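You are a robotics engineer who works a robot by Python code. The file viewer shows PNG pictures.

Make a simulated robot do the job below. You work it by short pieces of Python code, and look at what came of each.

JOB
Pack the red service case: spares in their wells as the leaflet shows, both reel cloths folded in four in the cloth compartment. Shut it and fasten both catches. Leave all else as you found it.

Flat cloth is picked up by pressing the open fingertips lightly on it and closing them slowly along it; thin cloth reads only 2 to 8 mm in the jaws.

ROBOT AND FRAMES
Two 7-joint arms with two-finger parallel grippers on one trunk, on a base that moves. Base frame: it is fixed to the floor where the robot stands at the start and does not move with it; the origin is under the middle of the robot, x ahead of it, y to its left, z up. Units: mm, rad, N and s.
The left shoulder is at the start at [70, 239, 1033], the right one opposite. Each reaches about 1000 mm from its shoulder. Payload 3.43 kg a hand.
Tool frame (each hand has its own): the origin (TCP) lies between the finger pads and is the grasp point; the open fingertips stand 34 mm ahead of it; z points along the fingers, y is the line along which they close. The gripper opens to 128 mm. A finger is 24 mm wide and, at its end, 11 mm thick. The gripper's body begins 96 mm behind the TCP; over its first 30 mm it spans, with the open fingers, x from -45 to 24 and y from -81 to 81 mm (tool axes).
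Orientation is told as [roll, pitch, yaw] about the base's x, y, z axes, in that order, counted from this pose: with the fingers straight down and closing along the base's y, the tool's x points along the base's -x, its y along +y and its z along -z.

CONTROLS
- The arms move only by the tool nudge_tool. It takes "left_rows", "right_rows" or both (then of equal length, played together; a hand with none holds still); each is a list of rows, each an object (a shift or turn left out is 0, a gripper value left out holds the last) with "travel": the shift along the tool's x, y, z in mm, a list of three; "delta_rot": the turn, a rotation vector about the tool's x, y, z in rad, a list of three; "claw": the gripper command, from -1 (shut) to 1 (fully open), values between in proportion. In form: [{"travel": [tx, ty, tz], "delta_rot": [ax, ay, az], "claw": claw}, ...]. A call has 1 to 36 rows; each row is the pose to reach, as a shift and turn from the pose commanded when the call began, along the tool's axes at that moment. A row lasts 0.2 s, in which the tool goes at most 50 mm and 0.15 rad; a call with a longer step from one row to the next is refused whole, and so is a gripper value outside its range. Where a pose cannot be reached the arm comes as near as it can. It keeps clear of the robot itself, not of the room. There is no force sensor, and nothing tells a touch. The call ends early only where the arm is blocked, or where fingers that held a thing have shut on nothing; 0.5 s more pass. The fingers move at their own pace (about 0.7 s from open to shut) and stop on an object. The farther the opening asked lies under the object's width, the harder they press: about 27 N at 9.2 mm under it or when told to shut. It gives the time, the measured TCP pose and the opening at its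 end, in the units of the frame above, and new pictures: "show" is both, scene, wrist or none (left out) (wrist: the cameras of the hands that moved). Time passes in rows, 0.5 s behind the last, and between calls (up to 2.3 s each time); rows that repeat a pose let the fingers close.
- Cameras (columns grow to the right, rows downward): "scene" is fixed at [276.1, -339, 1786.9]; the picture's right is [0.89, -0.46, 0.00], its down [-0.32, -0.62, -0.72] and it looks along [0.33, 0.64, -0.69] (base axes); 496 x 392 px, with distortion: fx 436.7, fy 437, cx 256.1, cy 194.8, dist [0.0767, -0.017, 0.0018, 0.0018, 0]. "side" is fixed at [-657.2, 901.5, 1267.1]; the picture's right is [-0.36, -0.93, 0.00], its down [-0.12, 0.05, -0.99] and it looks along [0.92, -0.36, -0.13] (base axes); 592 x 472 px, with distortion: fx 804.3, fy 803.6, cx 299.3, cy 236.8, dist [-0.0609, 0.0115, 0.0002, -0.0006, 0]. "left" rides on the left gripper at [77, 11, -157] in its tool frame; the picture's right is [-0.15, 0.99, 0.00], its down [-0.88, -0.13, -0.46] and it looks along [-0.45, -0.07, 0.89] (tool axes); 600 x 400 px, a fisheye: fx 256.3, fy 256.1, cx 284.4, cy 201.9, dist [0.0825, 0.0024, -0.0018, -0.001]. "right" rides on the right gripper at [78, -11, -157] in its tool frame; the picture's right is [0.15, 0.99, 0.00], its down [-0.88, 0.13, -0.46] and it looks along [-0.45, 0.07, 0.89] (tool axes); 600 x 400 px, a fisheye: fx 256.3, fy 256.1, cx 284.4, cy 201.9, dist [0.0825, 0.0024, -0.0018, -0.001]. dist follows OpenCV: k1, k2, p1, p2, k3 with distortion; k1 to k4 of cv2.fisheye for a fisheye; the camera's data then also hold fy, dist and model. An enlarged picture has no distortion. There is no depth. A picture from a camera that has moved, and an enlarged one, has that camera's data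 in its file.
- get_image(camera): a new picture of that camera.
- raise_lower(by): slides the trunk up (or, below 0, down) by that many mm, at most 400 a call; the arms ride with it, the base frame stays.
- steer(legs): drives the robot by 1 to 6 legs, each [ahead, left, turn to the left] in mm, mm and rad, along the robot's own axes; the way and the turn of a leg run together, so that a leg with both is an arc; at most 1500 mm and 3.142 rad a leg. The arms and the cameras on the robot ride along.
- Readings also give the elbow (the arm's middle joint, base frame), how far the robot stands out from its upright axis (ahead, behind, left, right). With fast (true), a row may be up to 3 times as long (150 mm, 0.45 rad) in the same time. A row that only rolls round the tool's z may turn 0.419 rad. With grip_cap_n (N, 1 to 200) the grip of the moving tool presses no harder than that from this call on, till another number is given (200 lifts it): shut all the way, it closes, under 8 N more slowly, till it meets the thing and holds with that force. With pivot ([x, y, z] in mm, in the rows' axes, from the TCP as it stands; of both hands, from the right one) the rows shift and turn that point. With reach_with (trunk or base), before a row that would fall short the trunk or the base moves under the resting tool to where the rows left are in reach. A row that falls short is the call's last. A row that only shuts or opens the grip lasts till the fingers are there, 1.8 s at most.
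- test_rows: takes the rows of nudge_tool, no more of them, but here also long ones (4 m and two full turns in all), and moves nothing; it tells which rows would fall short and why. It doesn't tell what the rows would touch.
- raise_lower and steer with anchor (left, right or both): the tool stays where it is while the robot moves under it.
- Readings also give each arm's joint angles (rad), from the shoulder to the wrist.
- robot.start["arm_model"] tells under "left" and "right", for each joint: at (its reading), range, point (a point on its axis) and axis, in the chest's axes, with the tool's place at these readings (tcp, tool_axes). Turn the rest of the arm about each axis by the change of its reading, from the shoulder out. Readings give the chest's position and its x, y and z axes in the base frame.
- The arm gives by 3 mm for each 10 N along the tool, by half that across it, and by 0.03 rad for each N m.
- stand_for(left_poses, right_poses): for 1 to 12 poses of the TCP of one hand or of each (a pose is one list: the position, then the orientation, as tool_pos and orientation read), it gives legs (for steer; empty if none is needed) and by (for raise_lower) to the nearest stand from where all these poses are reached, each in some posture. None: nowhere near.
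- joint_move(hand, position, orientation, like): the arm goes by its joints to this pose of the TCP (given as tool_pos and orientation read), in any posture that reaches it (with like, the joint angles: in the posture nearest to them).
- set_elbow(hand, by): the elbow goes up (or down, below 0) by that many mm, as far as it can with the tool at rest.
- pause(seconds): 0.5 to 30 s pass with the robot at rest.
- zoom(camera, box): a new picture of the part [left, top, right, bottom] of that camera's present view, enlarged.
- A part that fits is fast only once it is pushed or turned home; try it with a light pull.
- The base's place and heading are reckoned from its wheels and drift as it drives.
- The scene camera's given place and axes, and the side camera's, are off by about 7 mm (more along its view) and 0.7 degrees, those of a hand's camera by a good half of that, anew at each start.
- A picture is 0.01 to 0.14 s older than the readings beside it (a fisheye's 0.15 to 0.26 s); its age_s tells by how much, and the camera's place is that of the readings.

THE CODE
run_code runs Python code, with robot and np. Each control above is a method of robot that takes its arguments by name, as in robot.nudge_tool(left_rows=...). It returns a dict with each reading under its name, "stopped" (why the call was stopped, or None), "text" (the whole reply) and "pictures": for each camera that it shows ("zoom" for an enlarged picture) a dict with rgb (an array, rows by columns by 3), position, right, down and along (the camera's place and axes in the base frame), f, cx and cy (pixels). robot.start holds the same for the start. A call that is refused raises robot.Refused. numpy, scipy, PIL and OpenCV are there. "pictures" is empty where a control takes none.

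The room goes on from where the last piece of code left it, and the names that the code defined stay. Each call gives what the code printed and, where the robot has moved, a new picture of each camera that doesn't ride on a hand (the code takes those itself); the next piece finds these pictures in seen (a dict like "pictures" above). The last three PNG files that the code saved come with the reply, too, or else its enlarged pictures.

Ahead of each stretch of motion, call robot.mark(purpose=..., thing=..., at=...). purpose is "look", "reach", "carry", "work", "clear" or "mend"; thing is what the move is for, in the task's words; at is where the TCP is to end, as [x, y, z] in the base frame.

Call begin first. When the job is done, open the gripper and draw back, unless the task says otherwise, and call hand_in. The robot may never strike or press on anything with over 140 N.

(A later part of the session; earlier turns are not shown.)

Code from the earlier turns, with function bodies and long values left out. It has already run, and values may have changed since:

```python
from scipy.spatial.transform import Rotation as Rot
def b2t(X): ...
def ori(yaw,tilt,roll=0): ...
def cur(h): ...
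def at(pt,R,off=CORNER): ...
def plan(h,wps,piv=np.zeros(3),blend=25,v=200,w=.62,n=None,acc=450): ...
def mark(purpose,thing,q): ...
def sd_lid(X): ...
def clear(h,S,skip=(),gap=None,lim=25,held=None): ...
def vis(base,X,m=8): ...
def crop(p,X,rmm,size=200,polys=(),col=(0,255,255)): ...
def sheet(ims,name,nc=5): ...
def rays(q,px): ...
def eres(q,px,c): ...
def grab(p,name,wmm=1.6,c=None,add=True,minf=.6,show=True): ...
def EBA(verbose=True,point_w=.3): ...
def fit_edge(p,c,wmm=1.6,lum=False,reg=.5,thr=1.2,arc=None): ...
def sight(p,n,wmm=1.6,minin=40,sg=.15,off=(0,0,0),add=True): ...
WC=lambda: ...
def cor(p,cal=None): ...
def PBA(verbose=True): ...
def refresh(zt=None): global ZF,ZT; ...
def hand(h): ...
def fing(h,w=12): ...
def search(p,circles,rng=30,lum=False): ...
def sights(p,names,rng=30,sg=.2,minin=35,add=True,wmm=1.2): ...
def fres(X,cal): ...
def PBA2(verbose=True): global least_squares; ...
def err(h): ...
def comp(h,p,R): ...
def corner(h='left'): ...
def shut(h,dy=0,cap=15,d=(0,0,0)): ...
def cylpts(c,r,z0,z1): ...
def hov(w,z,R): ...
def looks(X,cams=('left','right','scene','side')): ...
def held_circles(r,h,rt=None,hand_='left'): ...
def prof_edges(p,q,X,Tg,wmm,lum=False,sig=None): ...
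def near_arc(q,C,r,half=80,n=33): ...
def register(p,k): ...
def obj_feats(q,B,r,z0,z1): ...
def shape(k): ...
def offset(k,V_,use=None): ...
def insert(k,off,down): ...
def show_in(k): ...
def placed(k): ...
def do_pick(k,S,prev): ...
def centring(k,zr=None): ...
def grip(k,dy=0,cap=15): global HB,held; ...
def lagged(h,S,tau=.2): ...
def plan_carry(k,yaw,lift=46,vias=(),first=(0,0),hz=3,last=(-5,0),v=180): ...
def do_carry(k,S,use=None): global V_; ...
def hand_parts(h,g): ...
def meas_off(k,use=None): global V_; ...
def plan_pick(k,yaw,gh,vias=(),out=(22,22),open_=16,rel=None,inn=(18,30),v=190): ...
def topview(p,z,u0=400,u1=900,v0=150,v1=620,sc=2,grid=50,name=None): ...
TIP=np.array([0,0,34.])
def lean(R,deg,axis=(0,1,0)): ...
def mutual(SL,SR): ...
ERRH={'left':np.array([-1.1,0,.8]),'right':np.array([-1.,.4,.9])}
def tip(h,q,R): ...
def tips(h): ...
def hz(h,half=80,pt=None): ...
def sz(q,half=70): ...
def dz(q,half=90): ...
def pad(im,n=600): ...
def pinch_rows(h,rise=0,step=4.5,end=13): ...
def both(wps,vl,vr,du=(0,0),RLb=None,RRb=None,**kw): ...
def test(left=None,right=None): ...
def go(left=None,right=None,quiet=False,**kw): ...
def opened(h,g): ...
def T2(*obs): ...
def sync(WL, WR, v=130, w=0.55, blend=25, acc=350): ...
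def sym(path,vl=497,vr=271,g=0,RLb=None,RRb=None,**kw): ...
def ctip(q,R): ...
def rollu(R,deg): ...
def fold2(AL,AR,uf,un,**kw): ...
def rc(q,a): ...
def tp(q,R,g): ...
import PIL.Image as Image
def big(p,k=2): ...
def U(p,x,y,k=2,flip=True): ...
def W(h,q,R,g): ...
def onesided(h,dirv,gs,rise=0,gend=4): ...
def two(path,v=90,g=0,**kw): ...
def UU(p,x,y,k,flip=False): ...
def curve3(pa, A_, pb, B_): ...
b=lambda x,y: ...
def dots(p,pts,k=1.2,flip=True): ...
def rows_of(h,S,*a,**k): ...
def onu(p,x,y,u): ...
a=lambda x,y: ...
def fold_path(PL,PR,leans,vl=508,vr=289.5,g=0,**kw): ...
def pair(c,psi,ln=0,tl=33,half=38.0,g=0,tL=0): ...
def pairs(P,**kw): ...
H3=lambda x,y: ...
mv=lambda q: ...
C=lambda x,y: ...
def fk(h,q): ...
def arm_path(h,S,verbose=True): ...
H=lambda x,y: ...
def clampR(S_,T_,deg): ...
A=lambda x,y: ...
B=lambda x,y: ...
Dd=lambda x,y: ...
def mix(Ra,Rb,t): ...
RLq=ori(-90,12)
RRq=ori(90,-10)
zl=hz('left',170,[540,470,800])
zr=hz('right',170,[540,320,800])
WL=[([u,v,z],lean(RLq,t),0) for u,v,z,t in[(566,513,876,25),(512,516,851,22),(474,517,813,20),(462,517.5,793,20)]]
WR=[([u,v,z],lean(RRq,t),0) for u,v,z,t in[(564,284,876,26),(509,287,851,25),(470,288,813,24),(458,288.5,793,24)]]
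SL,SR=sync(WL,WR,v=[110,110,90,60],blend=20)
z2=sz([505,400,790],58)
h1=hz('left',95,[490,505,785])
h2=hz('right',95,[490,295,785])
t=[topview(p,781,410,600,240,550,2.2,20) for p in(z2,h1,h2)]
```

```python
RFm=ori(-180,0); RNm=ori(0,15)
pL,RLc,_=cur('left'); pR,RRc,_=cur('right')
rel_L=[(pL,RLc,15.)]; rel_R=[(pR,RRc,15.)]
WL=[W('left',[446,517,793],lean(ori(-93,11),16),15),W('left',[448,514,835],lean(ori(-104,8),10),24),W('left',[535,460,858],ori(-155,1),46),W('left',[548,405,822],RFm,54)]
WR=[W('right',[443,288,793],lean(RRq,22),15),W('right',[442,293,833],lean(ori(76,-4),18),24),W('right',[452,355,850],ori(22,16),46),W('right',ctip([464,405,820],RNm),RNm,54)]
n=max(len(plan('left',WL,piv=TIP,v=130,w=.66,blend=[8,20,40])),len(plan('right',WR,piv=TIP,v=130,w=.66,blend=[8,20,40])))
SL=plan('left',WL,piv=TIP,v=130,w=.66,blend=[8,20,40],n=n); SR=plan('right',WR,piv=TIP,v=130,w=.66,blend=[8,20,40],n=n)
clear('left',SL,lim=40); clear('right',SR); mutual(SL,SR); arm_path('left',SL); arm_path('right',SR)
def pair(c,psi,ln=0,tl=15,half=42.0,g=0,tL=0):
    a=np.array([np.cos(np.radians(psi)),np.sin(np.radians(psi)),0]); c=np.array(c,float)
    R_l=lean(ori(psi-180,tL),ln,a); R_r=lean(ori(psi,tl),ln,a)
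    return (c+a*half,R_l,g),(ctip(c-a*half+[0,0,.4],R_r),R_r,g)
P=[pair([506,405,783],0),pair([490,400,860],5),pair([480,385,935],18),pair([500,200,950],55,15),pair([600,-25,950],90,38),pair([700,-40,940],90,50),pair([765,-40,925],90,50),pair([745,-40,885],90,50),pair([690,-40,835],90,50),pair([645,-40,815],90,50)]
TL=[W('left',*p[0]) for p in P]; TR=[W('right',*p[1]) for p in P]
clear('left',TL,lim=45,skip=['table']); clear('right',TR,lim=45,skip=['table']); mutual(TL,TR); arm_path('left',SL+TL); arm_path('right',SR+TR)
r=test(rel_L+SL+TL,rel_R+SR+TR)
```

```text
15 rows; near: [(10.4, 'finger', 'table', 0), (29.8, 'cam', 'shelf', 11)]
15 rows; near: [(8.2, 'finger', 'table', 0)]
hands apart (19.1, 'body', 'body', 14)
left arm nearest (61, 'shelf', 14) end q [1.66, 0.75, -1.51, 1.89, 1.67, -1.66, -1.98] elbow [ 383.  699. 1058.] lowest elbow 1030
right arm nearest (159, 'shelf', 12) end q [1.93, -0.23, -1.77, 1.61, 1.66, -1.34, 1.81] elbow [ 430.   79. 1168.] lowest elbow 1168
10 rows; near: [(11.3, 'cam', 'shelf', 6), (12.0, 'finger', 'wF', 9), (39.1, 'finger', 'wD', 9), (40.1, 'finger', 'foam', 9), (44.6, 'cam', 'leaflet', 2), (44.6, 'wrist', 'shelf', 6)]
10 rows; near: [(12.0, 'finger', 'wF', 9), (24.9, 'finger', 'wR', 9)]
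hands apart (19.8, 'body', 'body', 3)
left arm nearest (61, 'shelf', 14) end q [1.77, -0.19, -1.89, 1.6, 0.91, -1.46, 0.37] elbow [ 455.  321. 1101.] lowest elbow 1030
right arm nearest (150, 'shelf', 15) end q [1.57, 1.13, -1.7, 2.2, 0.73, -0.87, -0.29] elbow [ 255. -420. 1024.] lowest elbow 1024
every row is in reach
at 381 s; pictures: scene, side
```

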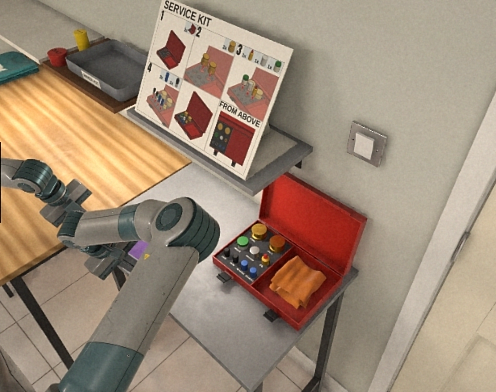

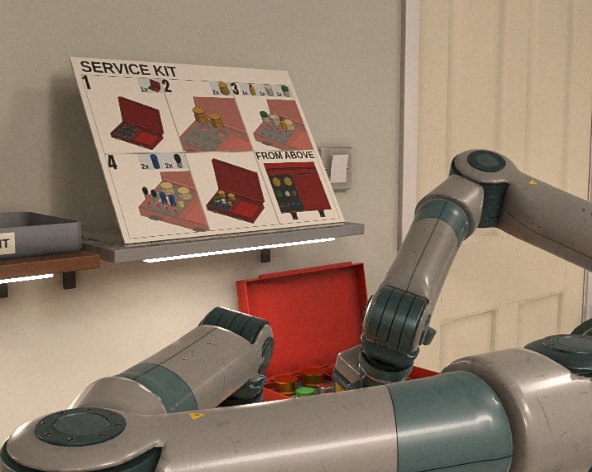

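```python
RNm=ori(0,18); WR[-1]=W('right',ctip([464,405,820],RNm),RNm,54); WR[-2]=W('right',[450,355,850],ori(22,19),46)
SR=plan('right',WR,piv=TIP,v=130,w=.66,blend=[8,20,40],n=n); mutual(SL,SR); test(rel_L+SL,rel_R+SR)
mark('clear','purple reel cloth',pR); go(rel_L,rel_R,quiet=True)
mark('reach','purple reel cloth',SL[-1][0]); r=go(SL,SR)
```

```text
hands apart (26.3, 'body', 'body', 14)
every row is in reach
left tcp [548.3 405.5 855.8] err [ 1.5  0.9 -1.3] rot err mrad [7.  0.  4.9] gap 53.3 elbow [ 383.8  697.7 1062. ] q [1.672, 0.749, -1.522, 1.908, 1.674, -1.663, -1.965]
right tcp [464.5 404.6 856. ] err [ 1.  -0.8  0.3] rot err mrad [-2.9  0.2 -0.6] gap 53.6 elbow [ 427.4   80.2 1174. ] q [1.953, -0.232, -1.773, 1.66, 1.614, -1.349, 1.874]
at 385 s; pictures: scene, side
```

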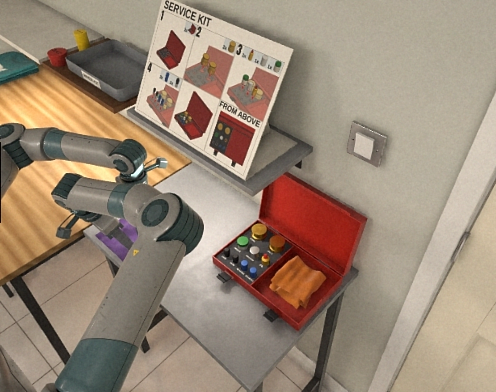

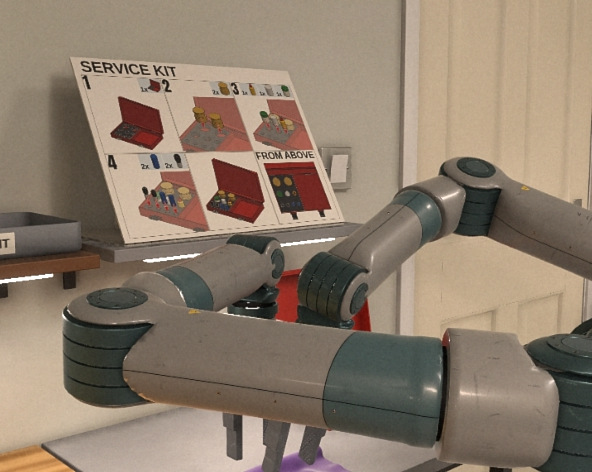

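```python
h1=hz('left',190,[510,405,785]); h2=hz('right',190,[490,405,785]); sheet([big(h1,1.2)[::-1,::-1],big(h2,1.2)[::-1,::-1]],'a.png',2)
t1=topview(h1,782,420,590,250,560,3,20); t2=topview(h2,782,420,590,250,560,3,20); Image.fromarray(np.vstack([t1,t2])).save('c.png')
```

```text
at 385 s; pictures: a.png, c.png
```

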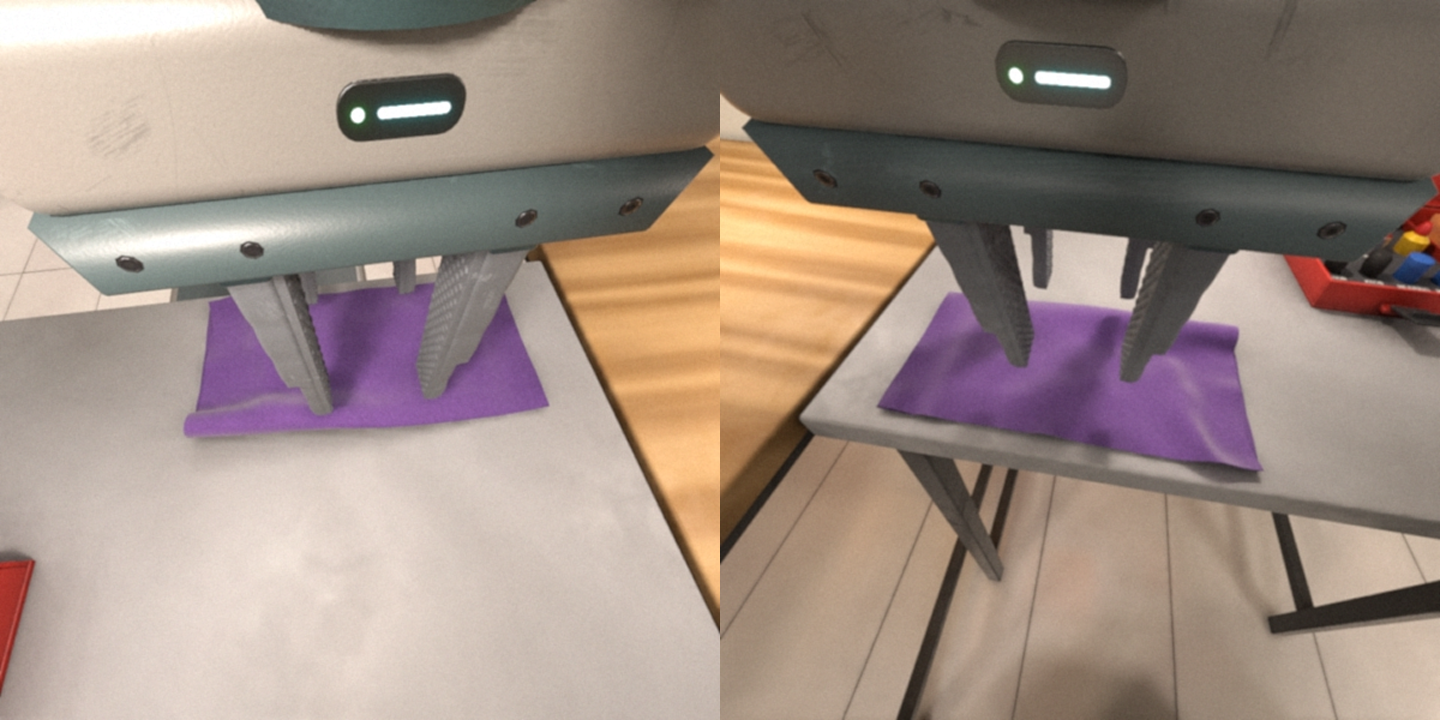

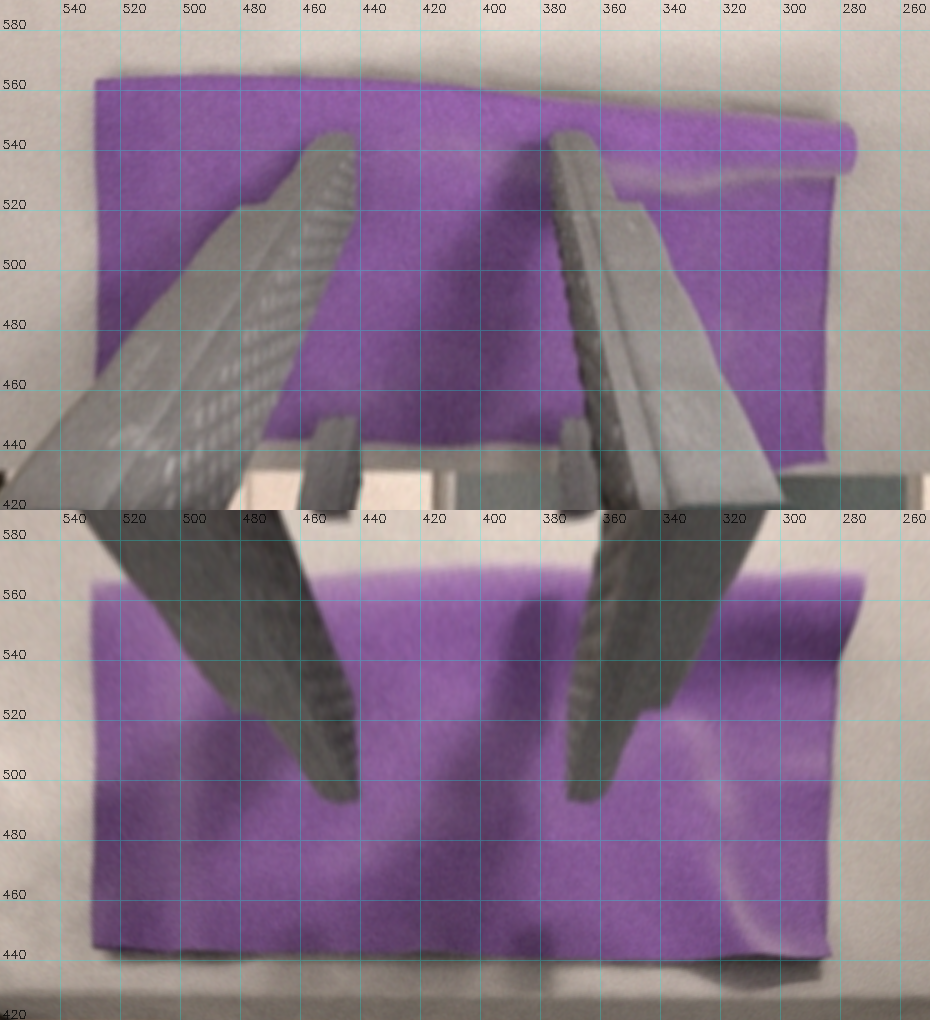

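```python
ERRH['left']=np.array([1.4,.7,-1.2]); ERRH['right']=np.array([.9,-.7,.2])
SL=plan('left',[W('left',[546,405,780.1],RFm,54)],piv=TIP,v=70,acc=200); SR=plan('right',[W('right',ctip([455,406,779.8],RNm),RNm,54)],piv=TIP,v=70,acc=200,n=len(SL))
mutual(SL,SR); mark('reach','purple reel cloth',SL[-1][0]); go(SL,SR); print(tips('left'),corner('right'))
SL=pinch_rows('left',0,5.8); SR=pinch_rows('right',0,5.8); go(SL,SR); print(tips('left'),corner('right'))
```

```text
hands apart (27.0, 'body', 'body', 0)
left tcp [546.  404.9 815.8] err [1.4 0.6 0.5] rot err mrad [ 4.  -2.   6.9] gap 53.3 elbow [ 383.1  701.2 1045. ] q [1.613, 0.757, -1.562, 1.929, 1.606, -1.599, -1.957]
right tcp [455.3 406.3 817.9] err [ 1.2 -0.4  2.6] rot err mrad [-1.9 -3.8 -0.3] gap 53.6 elbow [ 432.4   90.  1155. ] q [1.901, -0.257, -1.827, 1.689, 1.548, -1.311, 1.941]
(array([546. , 405. , 781.8]), array([544.6, 404.3, 781.3])) [455.5 406.2 782.2]
left tcp [546.  405.1 815.8] err [1.4 0.8 0.5] rot err mrad [-0.   3.   6.9] gap 4.7 elbow [ 383.1  701.2 1044. ] q [1.611, 0.757, -1.56, 1.923, 1.611, -1.599, -1.963]
right tcp [454.9 406.8 817.9] err [0.9 0.1 2.6] rot err mrad [ 0.  -6.8  1.3] gap 2.9 elbow [ 432.4   90.  1154. ] q [1.901, -0.257, -1.827, 1.689, 1.543, -1.311, 1.944]
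(array([545.9, 405.1, 781.8]), array([544.6, 404.3, 781.3])) [455.2 406.8 782.2]
at 403 s; pictures: scene, side
```

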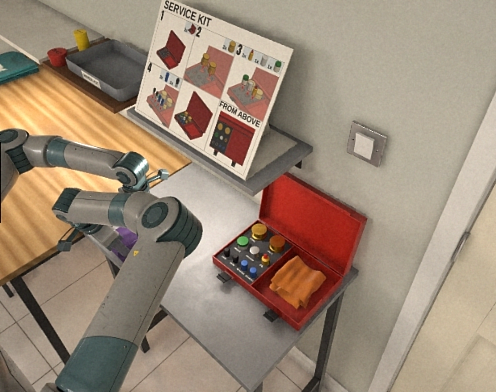

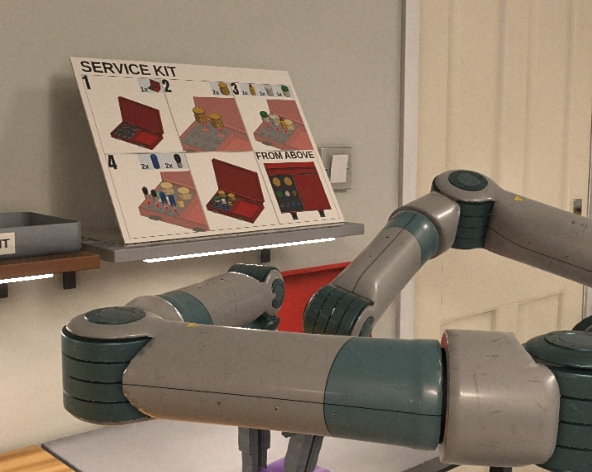

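```python
h1=hz('left',150,[540,405,785]); h2=hz('right',150,[470,405,785]); sheet([big(h1,1.2)[::-1,::-1],big(h2,1.2)[::-1,::-1]],'a.png',2)
h3=hz('right',30,[445,406,788]); Image.fromarray(big(h3,1.5)[::-1,::-1]).save('b.png')
z2=sz([445,406,788],18); Image.fromarray(big(z2,1.6)).save('c.png')
```

```text
at 403 s; pictures: a.png, b.png, c.png
```

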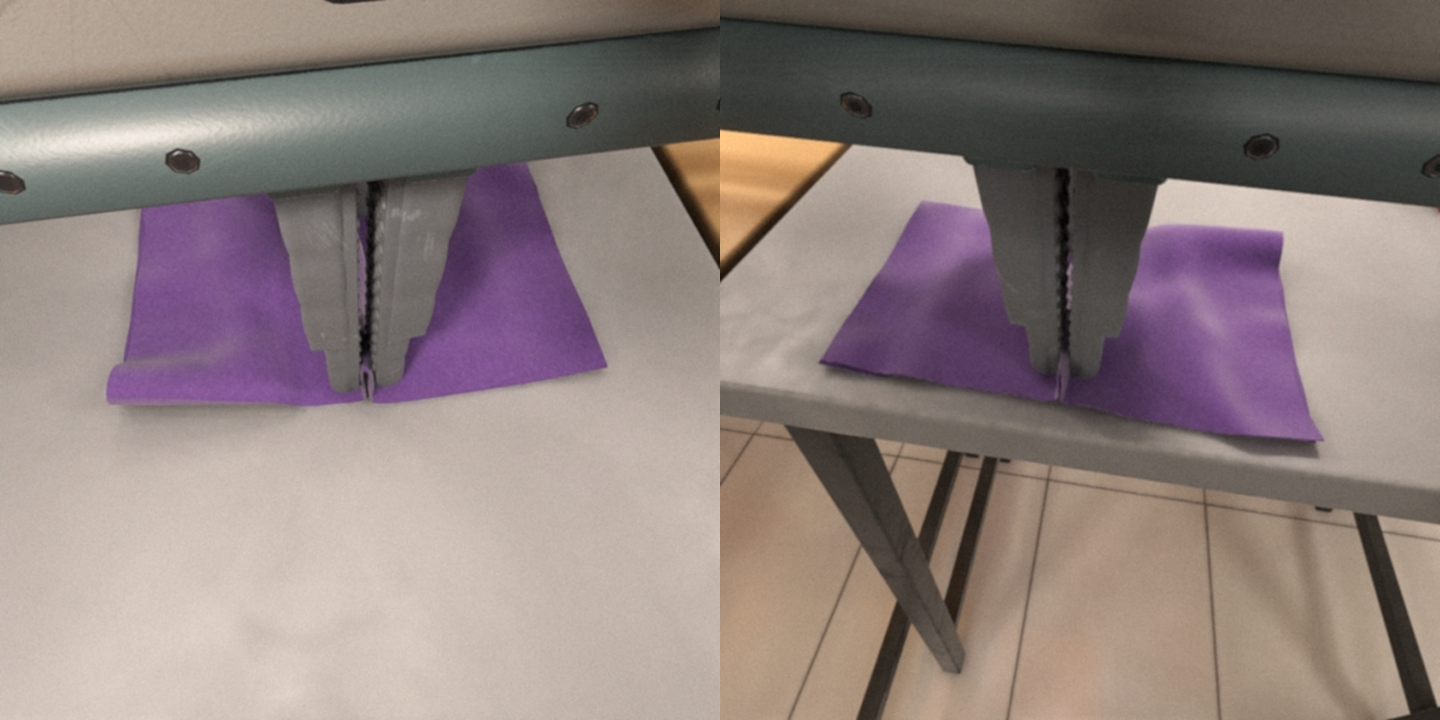

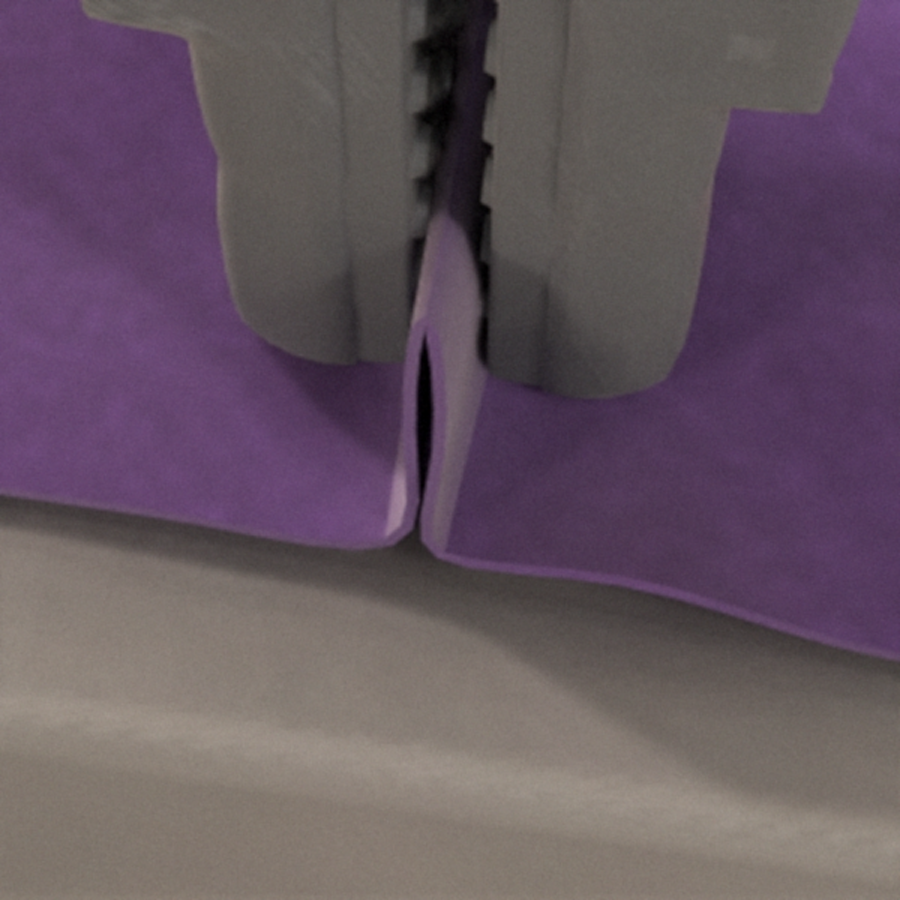

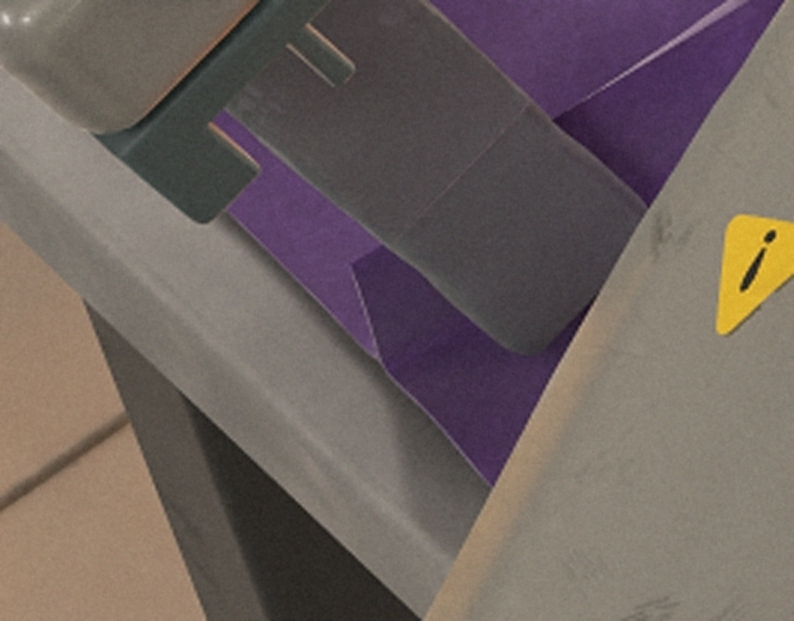

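```python
def pair(c,psi,ln=0,tl=18,half=45.2,g=0,tL=0):
    a=np.array([np.cos(np.radians(psi)),np.sin(np.radians(psi)),0]); c=np.array(c,float)
    R_l=lean(ori(psi+1-180,tL),ln,a); R_r=lean(ori(psi+1,tl),ln,a)
    return (c+a*half,R_l,g),(ctip(c-a*half+[0,0,.4],R_r),R_r,g)
SL,SR=pairs([pair([498,405.9,818],-1)],v=70,acc=200); test(SL,SR)
mark('carry','purple reel cloth',SL[-1][0]); r=go(SL,SR)
```

```text
span [80, 80, 80, 80, 80]
5 rows; near: []
5 rows; near: []
hands apart (32.6, 'body', 'body', 4)
every row is in reach
left tcp [543.2 404.9 851.4] err [ 1.4  0.5 -1.8] rot err mrad [5.  0.  6.9] gap 2.9 elbow [ 381.8  700.6 1062. ] q [1.662, 0.756, -1.527, 1.929, 1.663, -1.651, -1.951]
right tcp [452.9 406.9 853.7] err [ 1.  -0.5 -0.2] rot err mrad [-2.8 -3.8  0.4] gap 2.9 elbow [ 428.    84.3 1173. ] q [1.944, -0.243, -1.768, 1.686, 1.597, -1.356, 1.913]
at 405 s; pictures: scene, side
```

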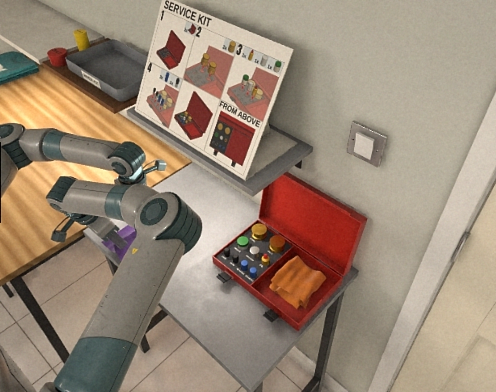

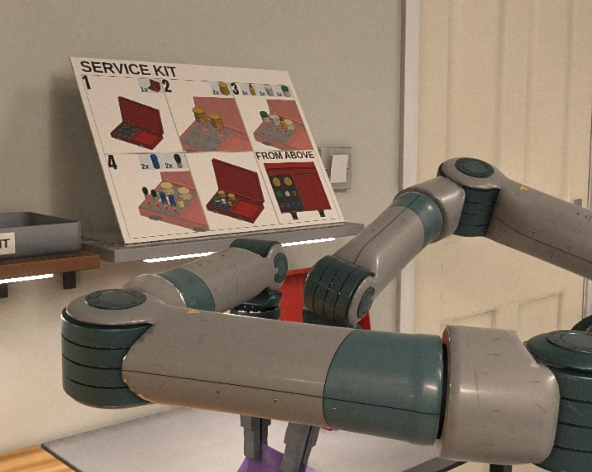

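```python
h2=hz('right',110,[455,405,795]); Image.fromarray(big(h2,1.5)[::-1,::-1]).save('a.png')
z2=sz([455,406,795],32); Image.fromarray(big(z2,1.6)).save('c.png'); z3=dz([480,406,800],70); Image.fromarray(big(z3,1.3)).save('b.png')
```

```text
at 405 s; pictures: a.png, c.png, b.png
```

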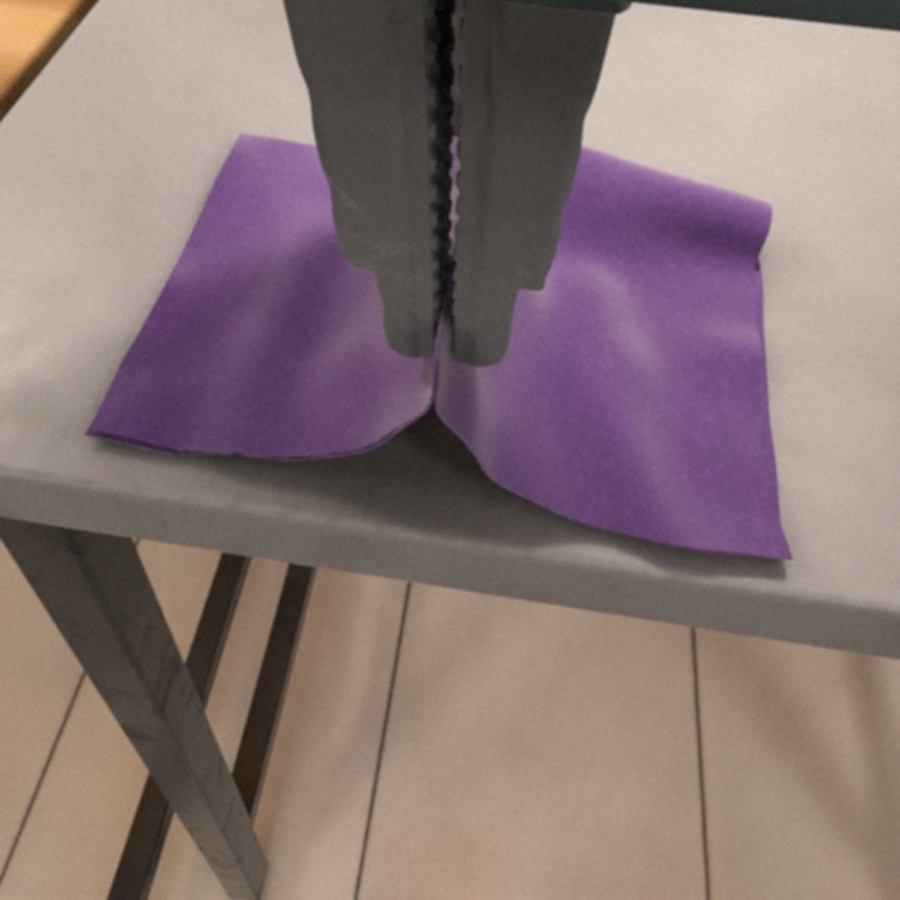

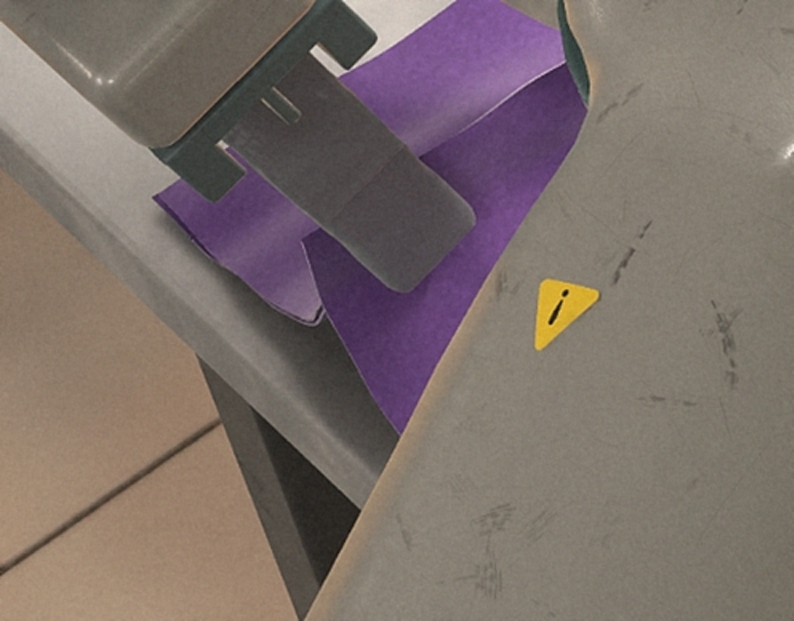

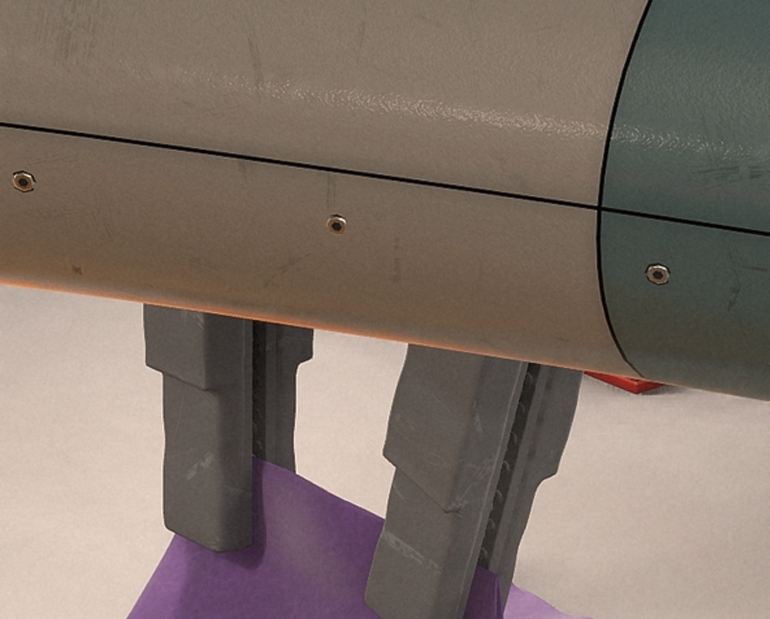

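```python
P=[pair([486,404,875],2),pair([478,388,922],13),pair([490,220,935],55,15),pair([565,-15,935],87,36),pair([660,-41,930],89.5,48),pair([752,-41,918],89.5,51)]
SL,SR=pairs(P,v=[90,110,190,190,150,100],w=.6,blend=[20,30,70,60,40],acc=250); arm_path('left',SL); arm_path('right',SR); test(SL,SR)
```

```text
span [80, 80, 80, 79, 79, 79, 77, 75, 75, 79, 86, 85, 83, 79, 76, 72, 74, 77, 81, 82, 80, 80, 80, 80, 80, 80, 80, 80, 80, 80]
30 rows; near: [(19.9, 'cam', 'shelf', 3)]
30 rows; near: []
hands apart (21.6, 'body', 'body', 15)
left arm nearest (67, 'shelf', 0) end q [1.85, -0.17, -1.8, 1.28, 1.01, -1.31, 0.04] elbow [ 451.  328. 1137.] lowest elbow 1063
right arm nearest (163, 'shelf', 0) end q [1.77, 0.99, -1.7, 1.85, 1.16, -0.78, -0.66] elbow [ 302. -388. 1077.] lowest elbow 1077
every row is in reach
at 405 s; pictures: scene, side
```

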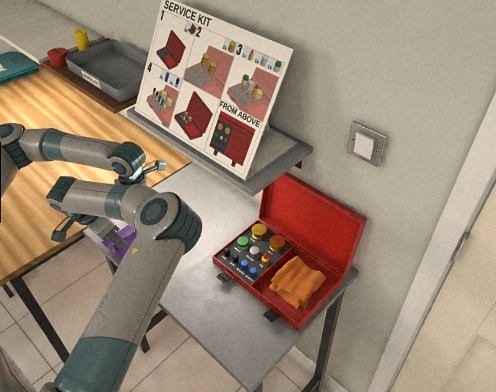

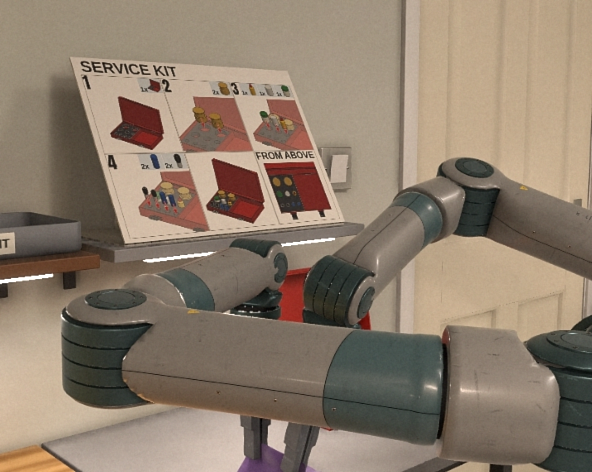

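```python
from scipy.interpolate import PchipInterpolator
def pair_rows(K,v=170,w=.6,acc=260,g=0):
    K=np.array(K,float); s=np.r_[0,np.cumsum(np.linalg.norm(np.diff(K[:,:3],axis=0),axis=1))]
    f=PchipInterpolator(s,K); ss=np.linspace(0,s[-1],400); Y=f(ss)
    PP=[pair(y[:3],y[3],y[4],g=g) for y in Y]; vv=np.interp(ss,s,v) if hasattr(v,'__len__') else np.full(400,float(v))
    ds=np.max([np.linalg.norm(np.diff([at(p[i][0],p[i][1],TIP) for p in PP],axis=0),axis=1) for i in(0,1)],axis=0)
    Rs=Rot.from_matrix([p[0][1] for p in PP]); ds=np.maximum(ds,(Rs[:-1].inv()*Rs[1:]).magnitude()*vv[1:]/w)
    vel=vv.copy(); vel[0]=vel[-1]=0
    for i in range(1,400): vel[i]=min(vel[i],np.sqrt(vel[i-1]**2+2*acc*ds[i-1]))
    for i in range(398,-1,-1): vel[i]=min(vel[i],np.sqrt(vel[i+1]**2+2*acc*ds[i]))
    t=np.r_[0,np.cumsum(2*ds/(vel[:-1]+vel[1:]))]; n=int(np.ceil(t[-1]/.2)); Z=f(np.interp(np.arange(1,n+1)/n*t[-1],t,ss))
    PP=[pair(y[:3],y[3],y[4],g=g) for y in Z]; SL=[W('left',*p[0]) for p in PP]; SR=[W('right',*p[1]) for p in PP]
    clear('left',SL,skip=['table'],lim=30); clear('right',SR,skip=['table'],lim=30); mutual(SL,SR); arm_path('left',SL); arm_path('right',SR)
    return SL,SR
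K=[(498,405.9,818,-1,0),(484,404,875,2,0),(476,385,922,13,0),(490,220,935,55,15),(565,-5,935,85,36),(660,-41,930,89.5,48),(752,-41,918,89.5,51)]
SL,SR=pair_rows(K,v=[90,100,130,190,180,140,100]); test(SL,SR)
mark('carry','purple reel cloth',SL[-1][0]); r=go(SL,SR)
```

```text
29 rows; near: [(21.9, 'cam', 'shelf', 3)]
29 rows; near: []
hands apart (31.9, 'body', 'body', 16)
left arm nearest (67, 'shelf', 0) end q [1.86, -0.17, -1.82, 1.28, 1.02, -1.3, 0.04] elbow [ 449.  327. 1141.] lowest elbow 1063
right arm nearest (163, 'shelf', 0) end q [1.74, 0.99, -1.66, 1.85, 1.15, -0.8, -0.67] elbow [ 302. -388. 1071.] lowest elbow 1071
every row is in reach
left tcp [727.4   5.1 938.5] err [ 2.8  1.3 -2.1] rot err mrad [4.6 2.1 7.8] gap 2.9 elbow [ 448.6  328.6 1142. ] q [1.871, -0.164, -1.819, 1.288, 1.03, -1.309, 0.049]
right tcp [723.4 -85.8 941. ] err [ 0.4 -0.5  0.3] rot err mrad [-2.3  2.5 -0.9] gap 2.9 elbow [ 300.8 -387.9 1071. ] q [1.751, 0.99, -1.651, 1.859, 1.159, -0.817, -0.667]
at 412 s; pictures: scene, side
```

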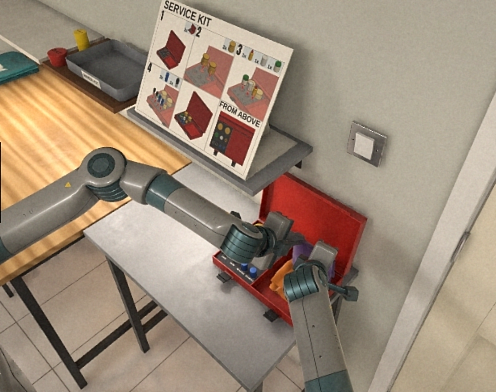

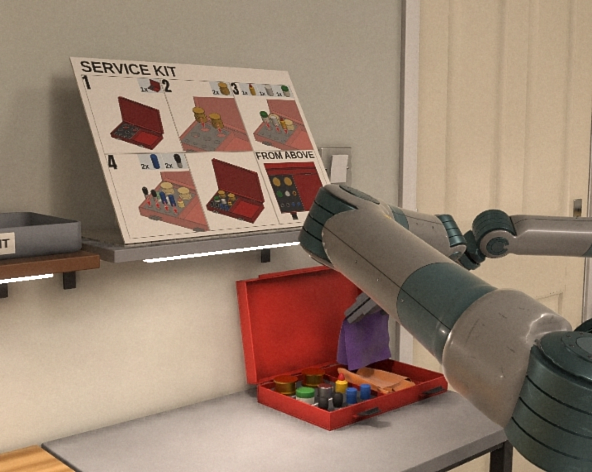

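```python
h1=hz('left',110,[765,0,860]); h2=hz('right',110,[765,-85,860]); sheet([big(h1,1.2)[::-1,::-1],big(h2,1.2)[::-1,::-1]],'a.png',2)
z3=dz([760,-40,860],55); Image.fromarray(big(z3,1.5)).save('c.png'); z2=sz([750,-40,850],40); Image.fromarray(big(z2,1.6)).save('b.png')
```

```text
at 412 s; pictures: a.png, c.png, b.png
```

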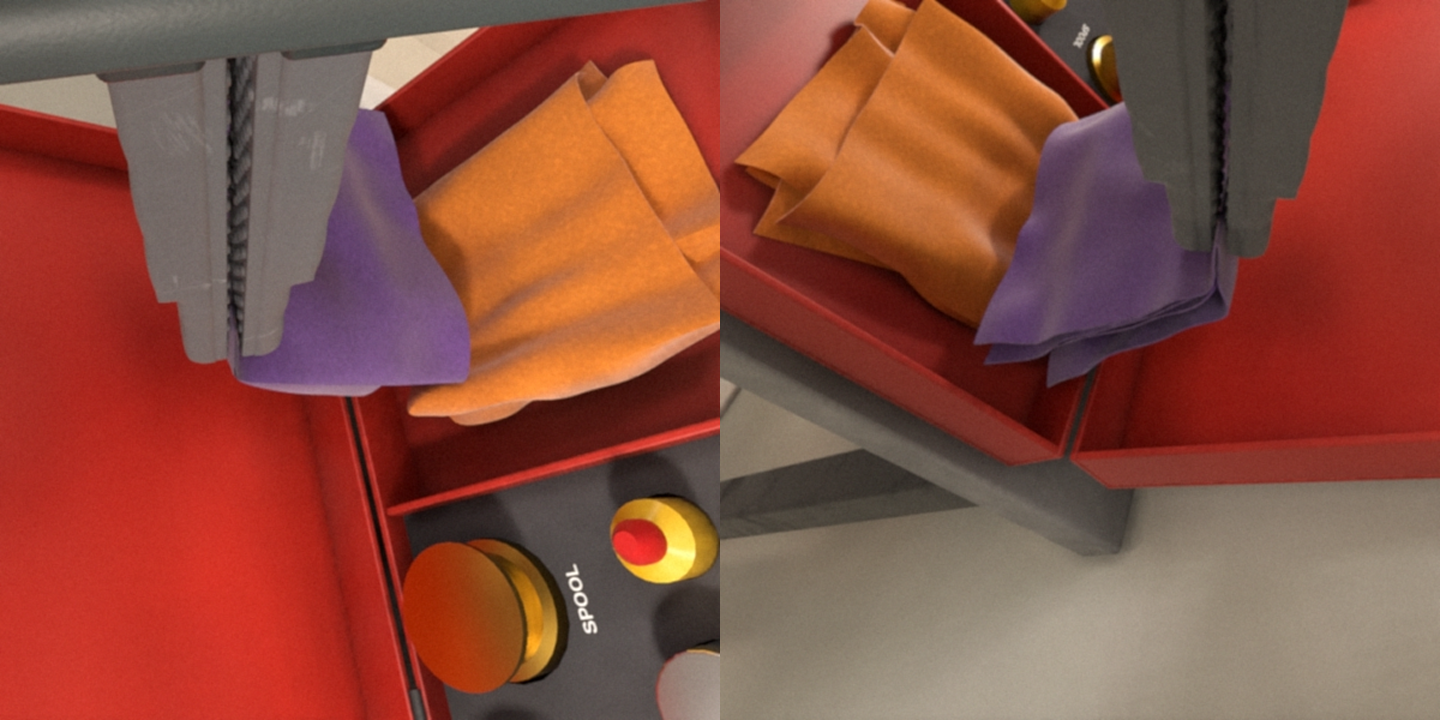

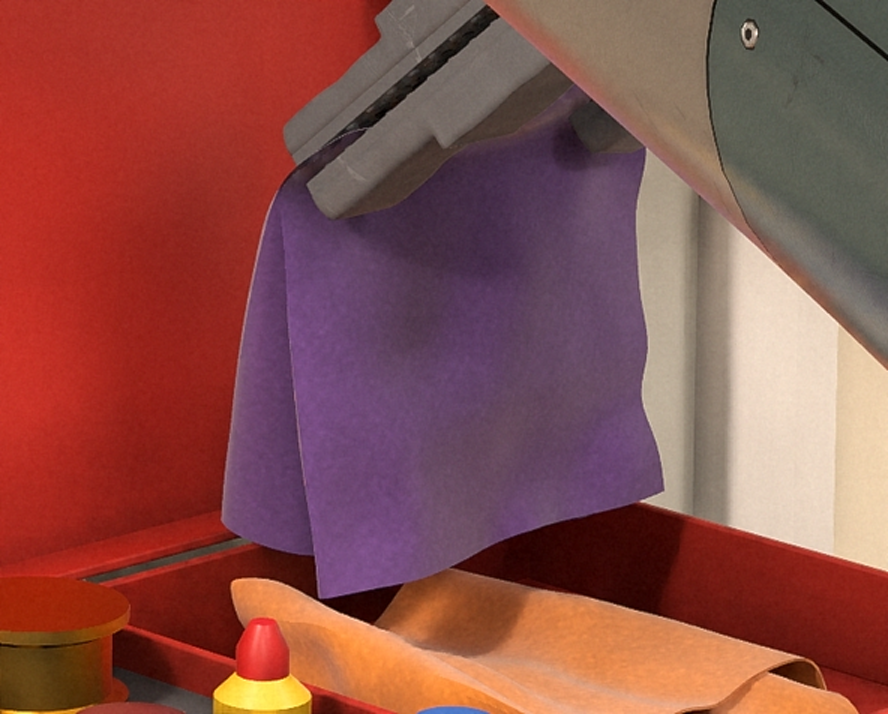

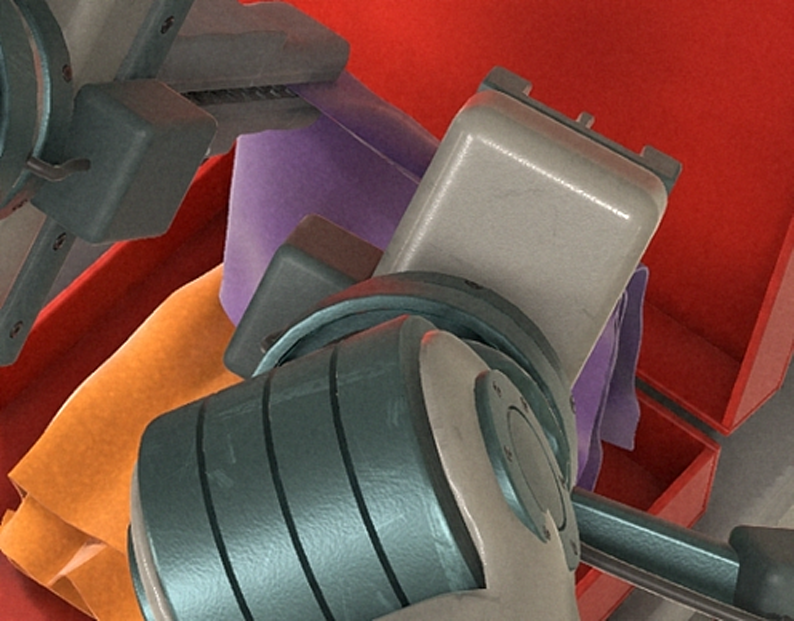

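```python
A=lambda x,y:U(h1,x,y,1.2,True); B=lambda x,y:U(h2,x-720,y,1.2,True); Dd=lambda x,y:U(z3,x,y,1.5,False); C=lambda x,y:U(z2,x,y,1.6,False)
print('near spine end',T2(A(467,380),Dd(320,598))); print('near corner',T2(B(975,343),Dd(664,490)))
print('far spine end',T2(A(378,391),Dd(225,525))); print('far corner',T2(B(1047,386),C(634,448)))
print('orange far-left tip',T2(A(410,408),Dd(232,583)))
print('orange hook',T2(B(778,222),A(578,70)), T2(B(800,200),Dd(812,660)))
print(tips('left'),corner('right'))
```

```text
near spine end (array([744.5,  18. , 816.3]), [0.1, 0.1])
near corner (array([ 743.2, -100.4,  821. ]), [0.7, 0.7])
far spine end (array([779.2,  13. , 824.6]), [2.1, 2.1])
far corner (array([ 770.9, -104. ,  831. ]), [0.1, 0.1])
orange far-left tip (array([772.6,  19.5, 813.8]), [0.2, 0.2])
orange hook (array([676.8, -85.2, 789.4]), [0.3, 0.3]) (array([676.1, -79. , 797.5]), [0.2, 0.2])
(array([753.8,   5.1, 917. ]), array([751. ,   3.5, 919.2])) [751.1 -86.1 918.4]
at 412 s; pictures: none, as the robot has not moved
```

```python
K=[(752,-41,918,89.5,51),(771,-40,911,89.5,51),(765,-39,899,89.5,51),(742,-38,888,89.5,50),(706,-37,862,89.5,49),(675,-36,830,89.5,48),(659,-36,810,89.5,47)]
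SL,SR=pair_rows(K,v=[60,50,55,80,90,80,50],acc=200); test(SL,SR)
for h,S in(('left',SL),('right',SR)): clear(h,[(S[-1][0],S[-1][1],15.)],lim=40)
mark('carry','purple reel cloth',SL[-1][0]); r=go(SL,SR)
```

```text
14 rows; near: [(11.3, 'finger', 'wF', 13), (21.1, 'cam', 'shelf', 1)]
14 rows; near: [(10.3, 'finger', 'wF', 13), (22.5, 'finger', 'wR', 13)]
hands apart (31.9, 'body', 'body', 0)
left arm nearest (63, 'shelf', 2) end q [1.77, -0.15, -1.88, 1.58, 0.95, -1.4, 0.33] elbow [ 460.  331. 1102.] lowest elbow 1102
right arm nearest (168, 'table', 13) end q [1.58, 1.1, -1.69, 2.13, 0.88, -0.82, -0.42] elbow [ 264. -420. 1023.] lowest elbow 1023
every row is in reach
1 rows; near: [(4.6, 'finger', 'wF', 0), (20.4, 'finger', 'table', 0), (30.9, 'finger', 'wD', 0), (32.4, 'finger', 'foam', 0)]
1 rows; near: [(2.8, 'finger', 'wF', 0), (19.5, 'finger', 'table', 0), (20.2, 'finger', 'wR', 0)]
left tcp [636.   10.3 832. ] err [ 2.9  1.6 -2.4] rot err mrad [3.8 0.2 1.9] gap 2.9 elbow [ 459.3  334.  1103. ] q [1.778, -0.154, -1.89, 1.58, 0.949, -1.403, 0.332]
right tcp [631.9 -80.7 834.9] err [ 0.3 -0.4  0.3] rot err mrad [-0.7 -1.   1.5] gap 2.9 elbow [ 260.9 -418.5 1026. ] q [1.583, 1.114, -1.693, 2.136, 0.878, -0.822, -0.417]
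at 415 s; pictures: scene, side
```

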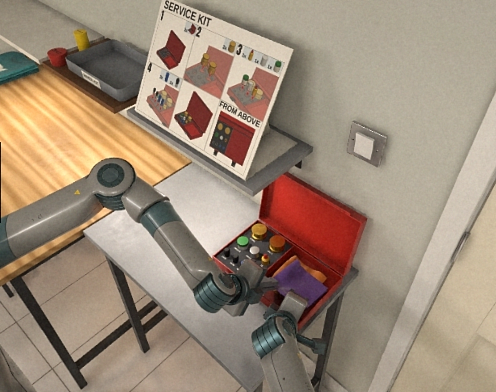

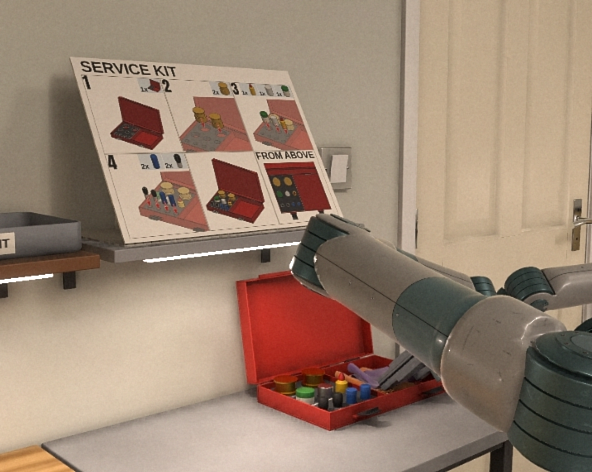

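```python
h1=hz('left',110,[705,-10,800]); h2=hz('right',110,[705,-75,800]); sheet([big(h1,1.2)[::-1,::-1],big(h2,1.2)[::-1,::-1]],'a.png',2)
z3=dz([700,-36,810],55); Image.fromarray(big(z3,1.5)).save('c.png'); z2=sz([705,-36,800],40); Image.fromarray(big(z2,1.8)).save('b.png')
```

```text
at 415 s; pictures: a.png, c.png, b.png
```

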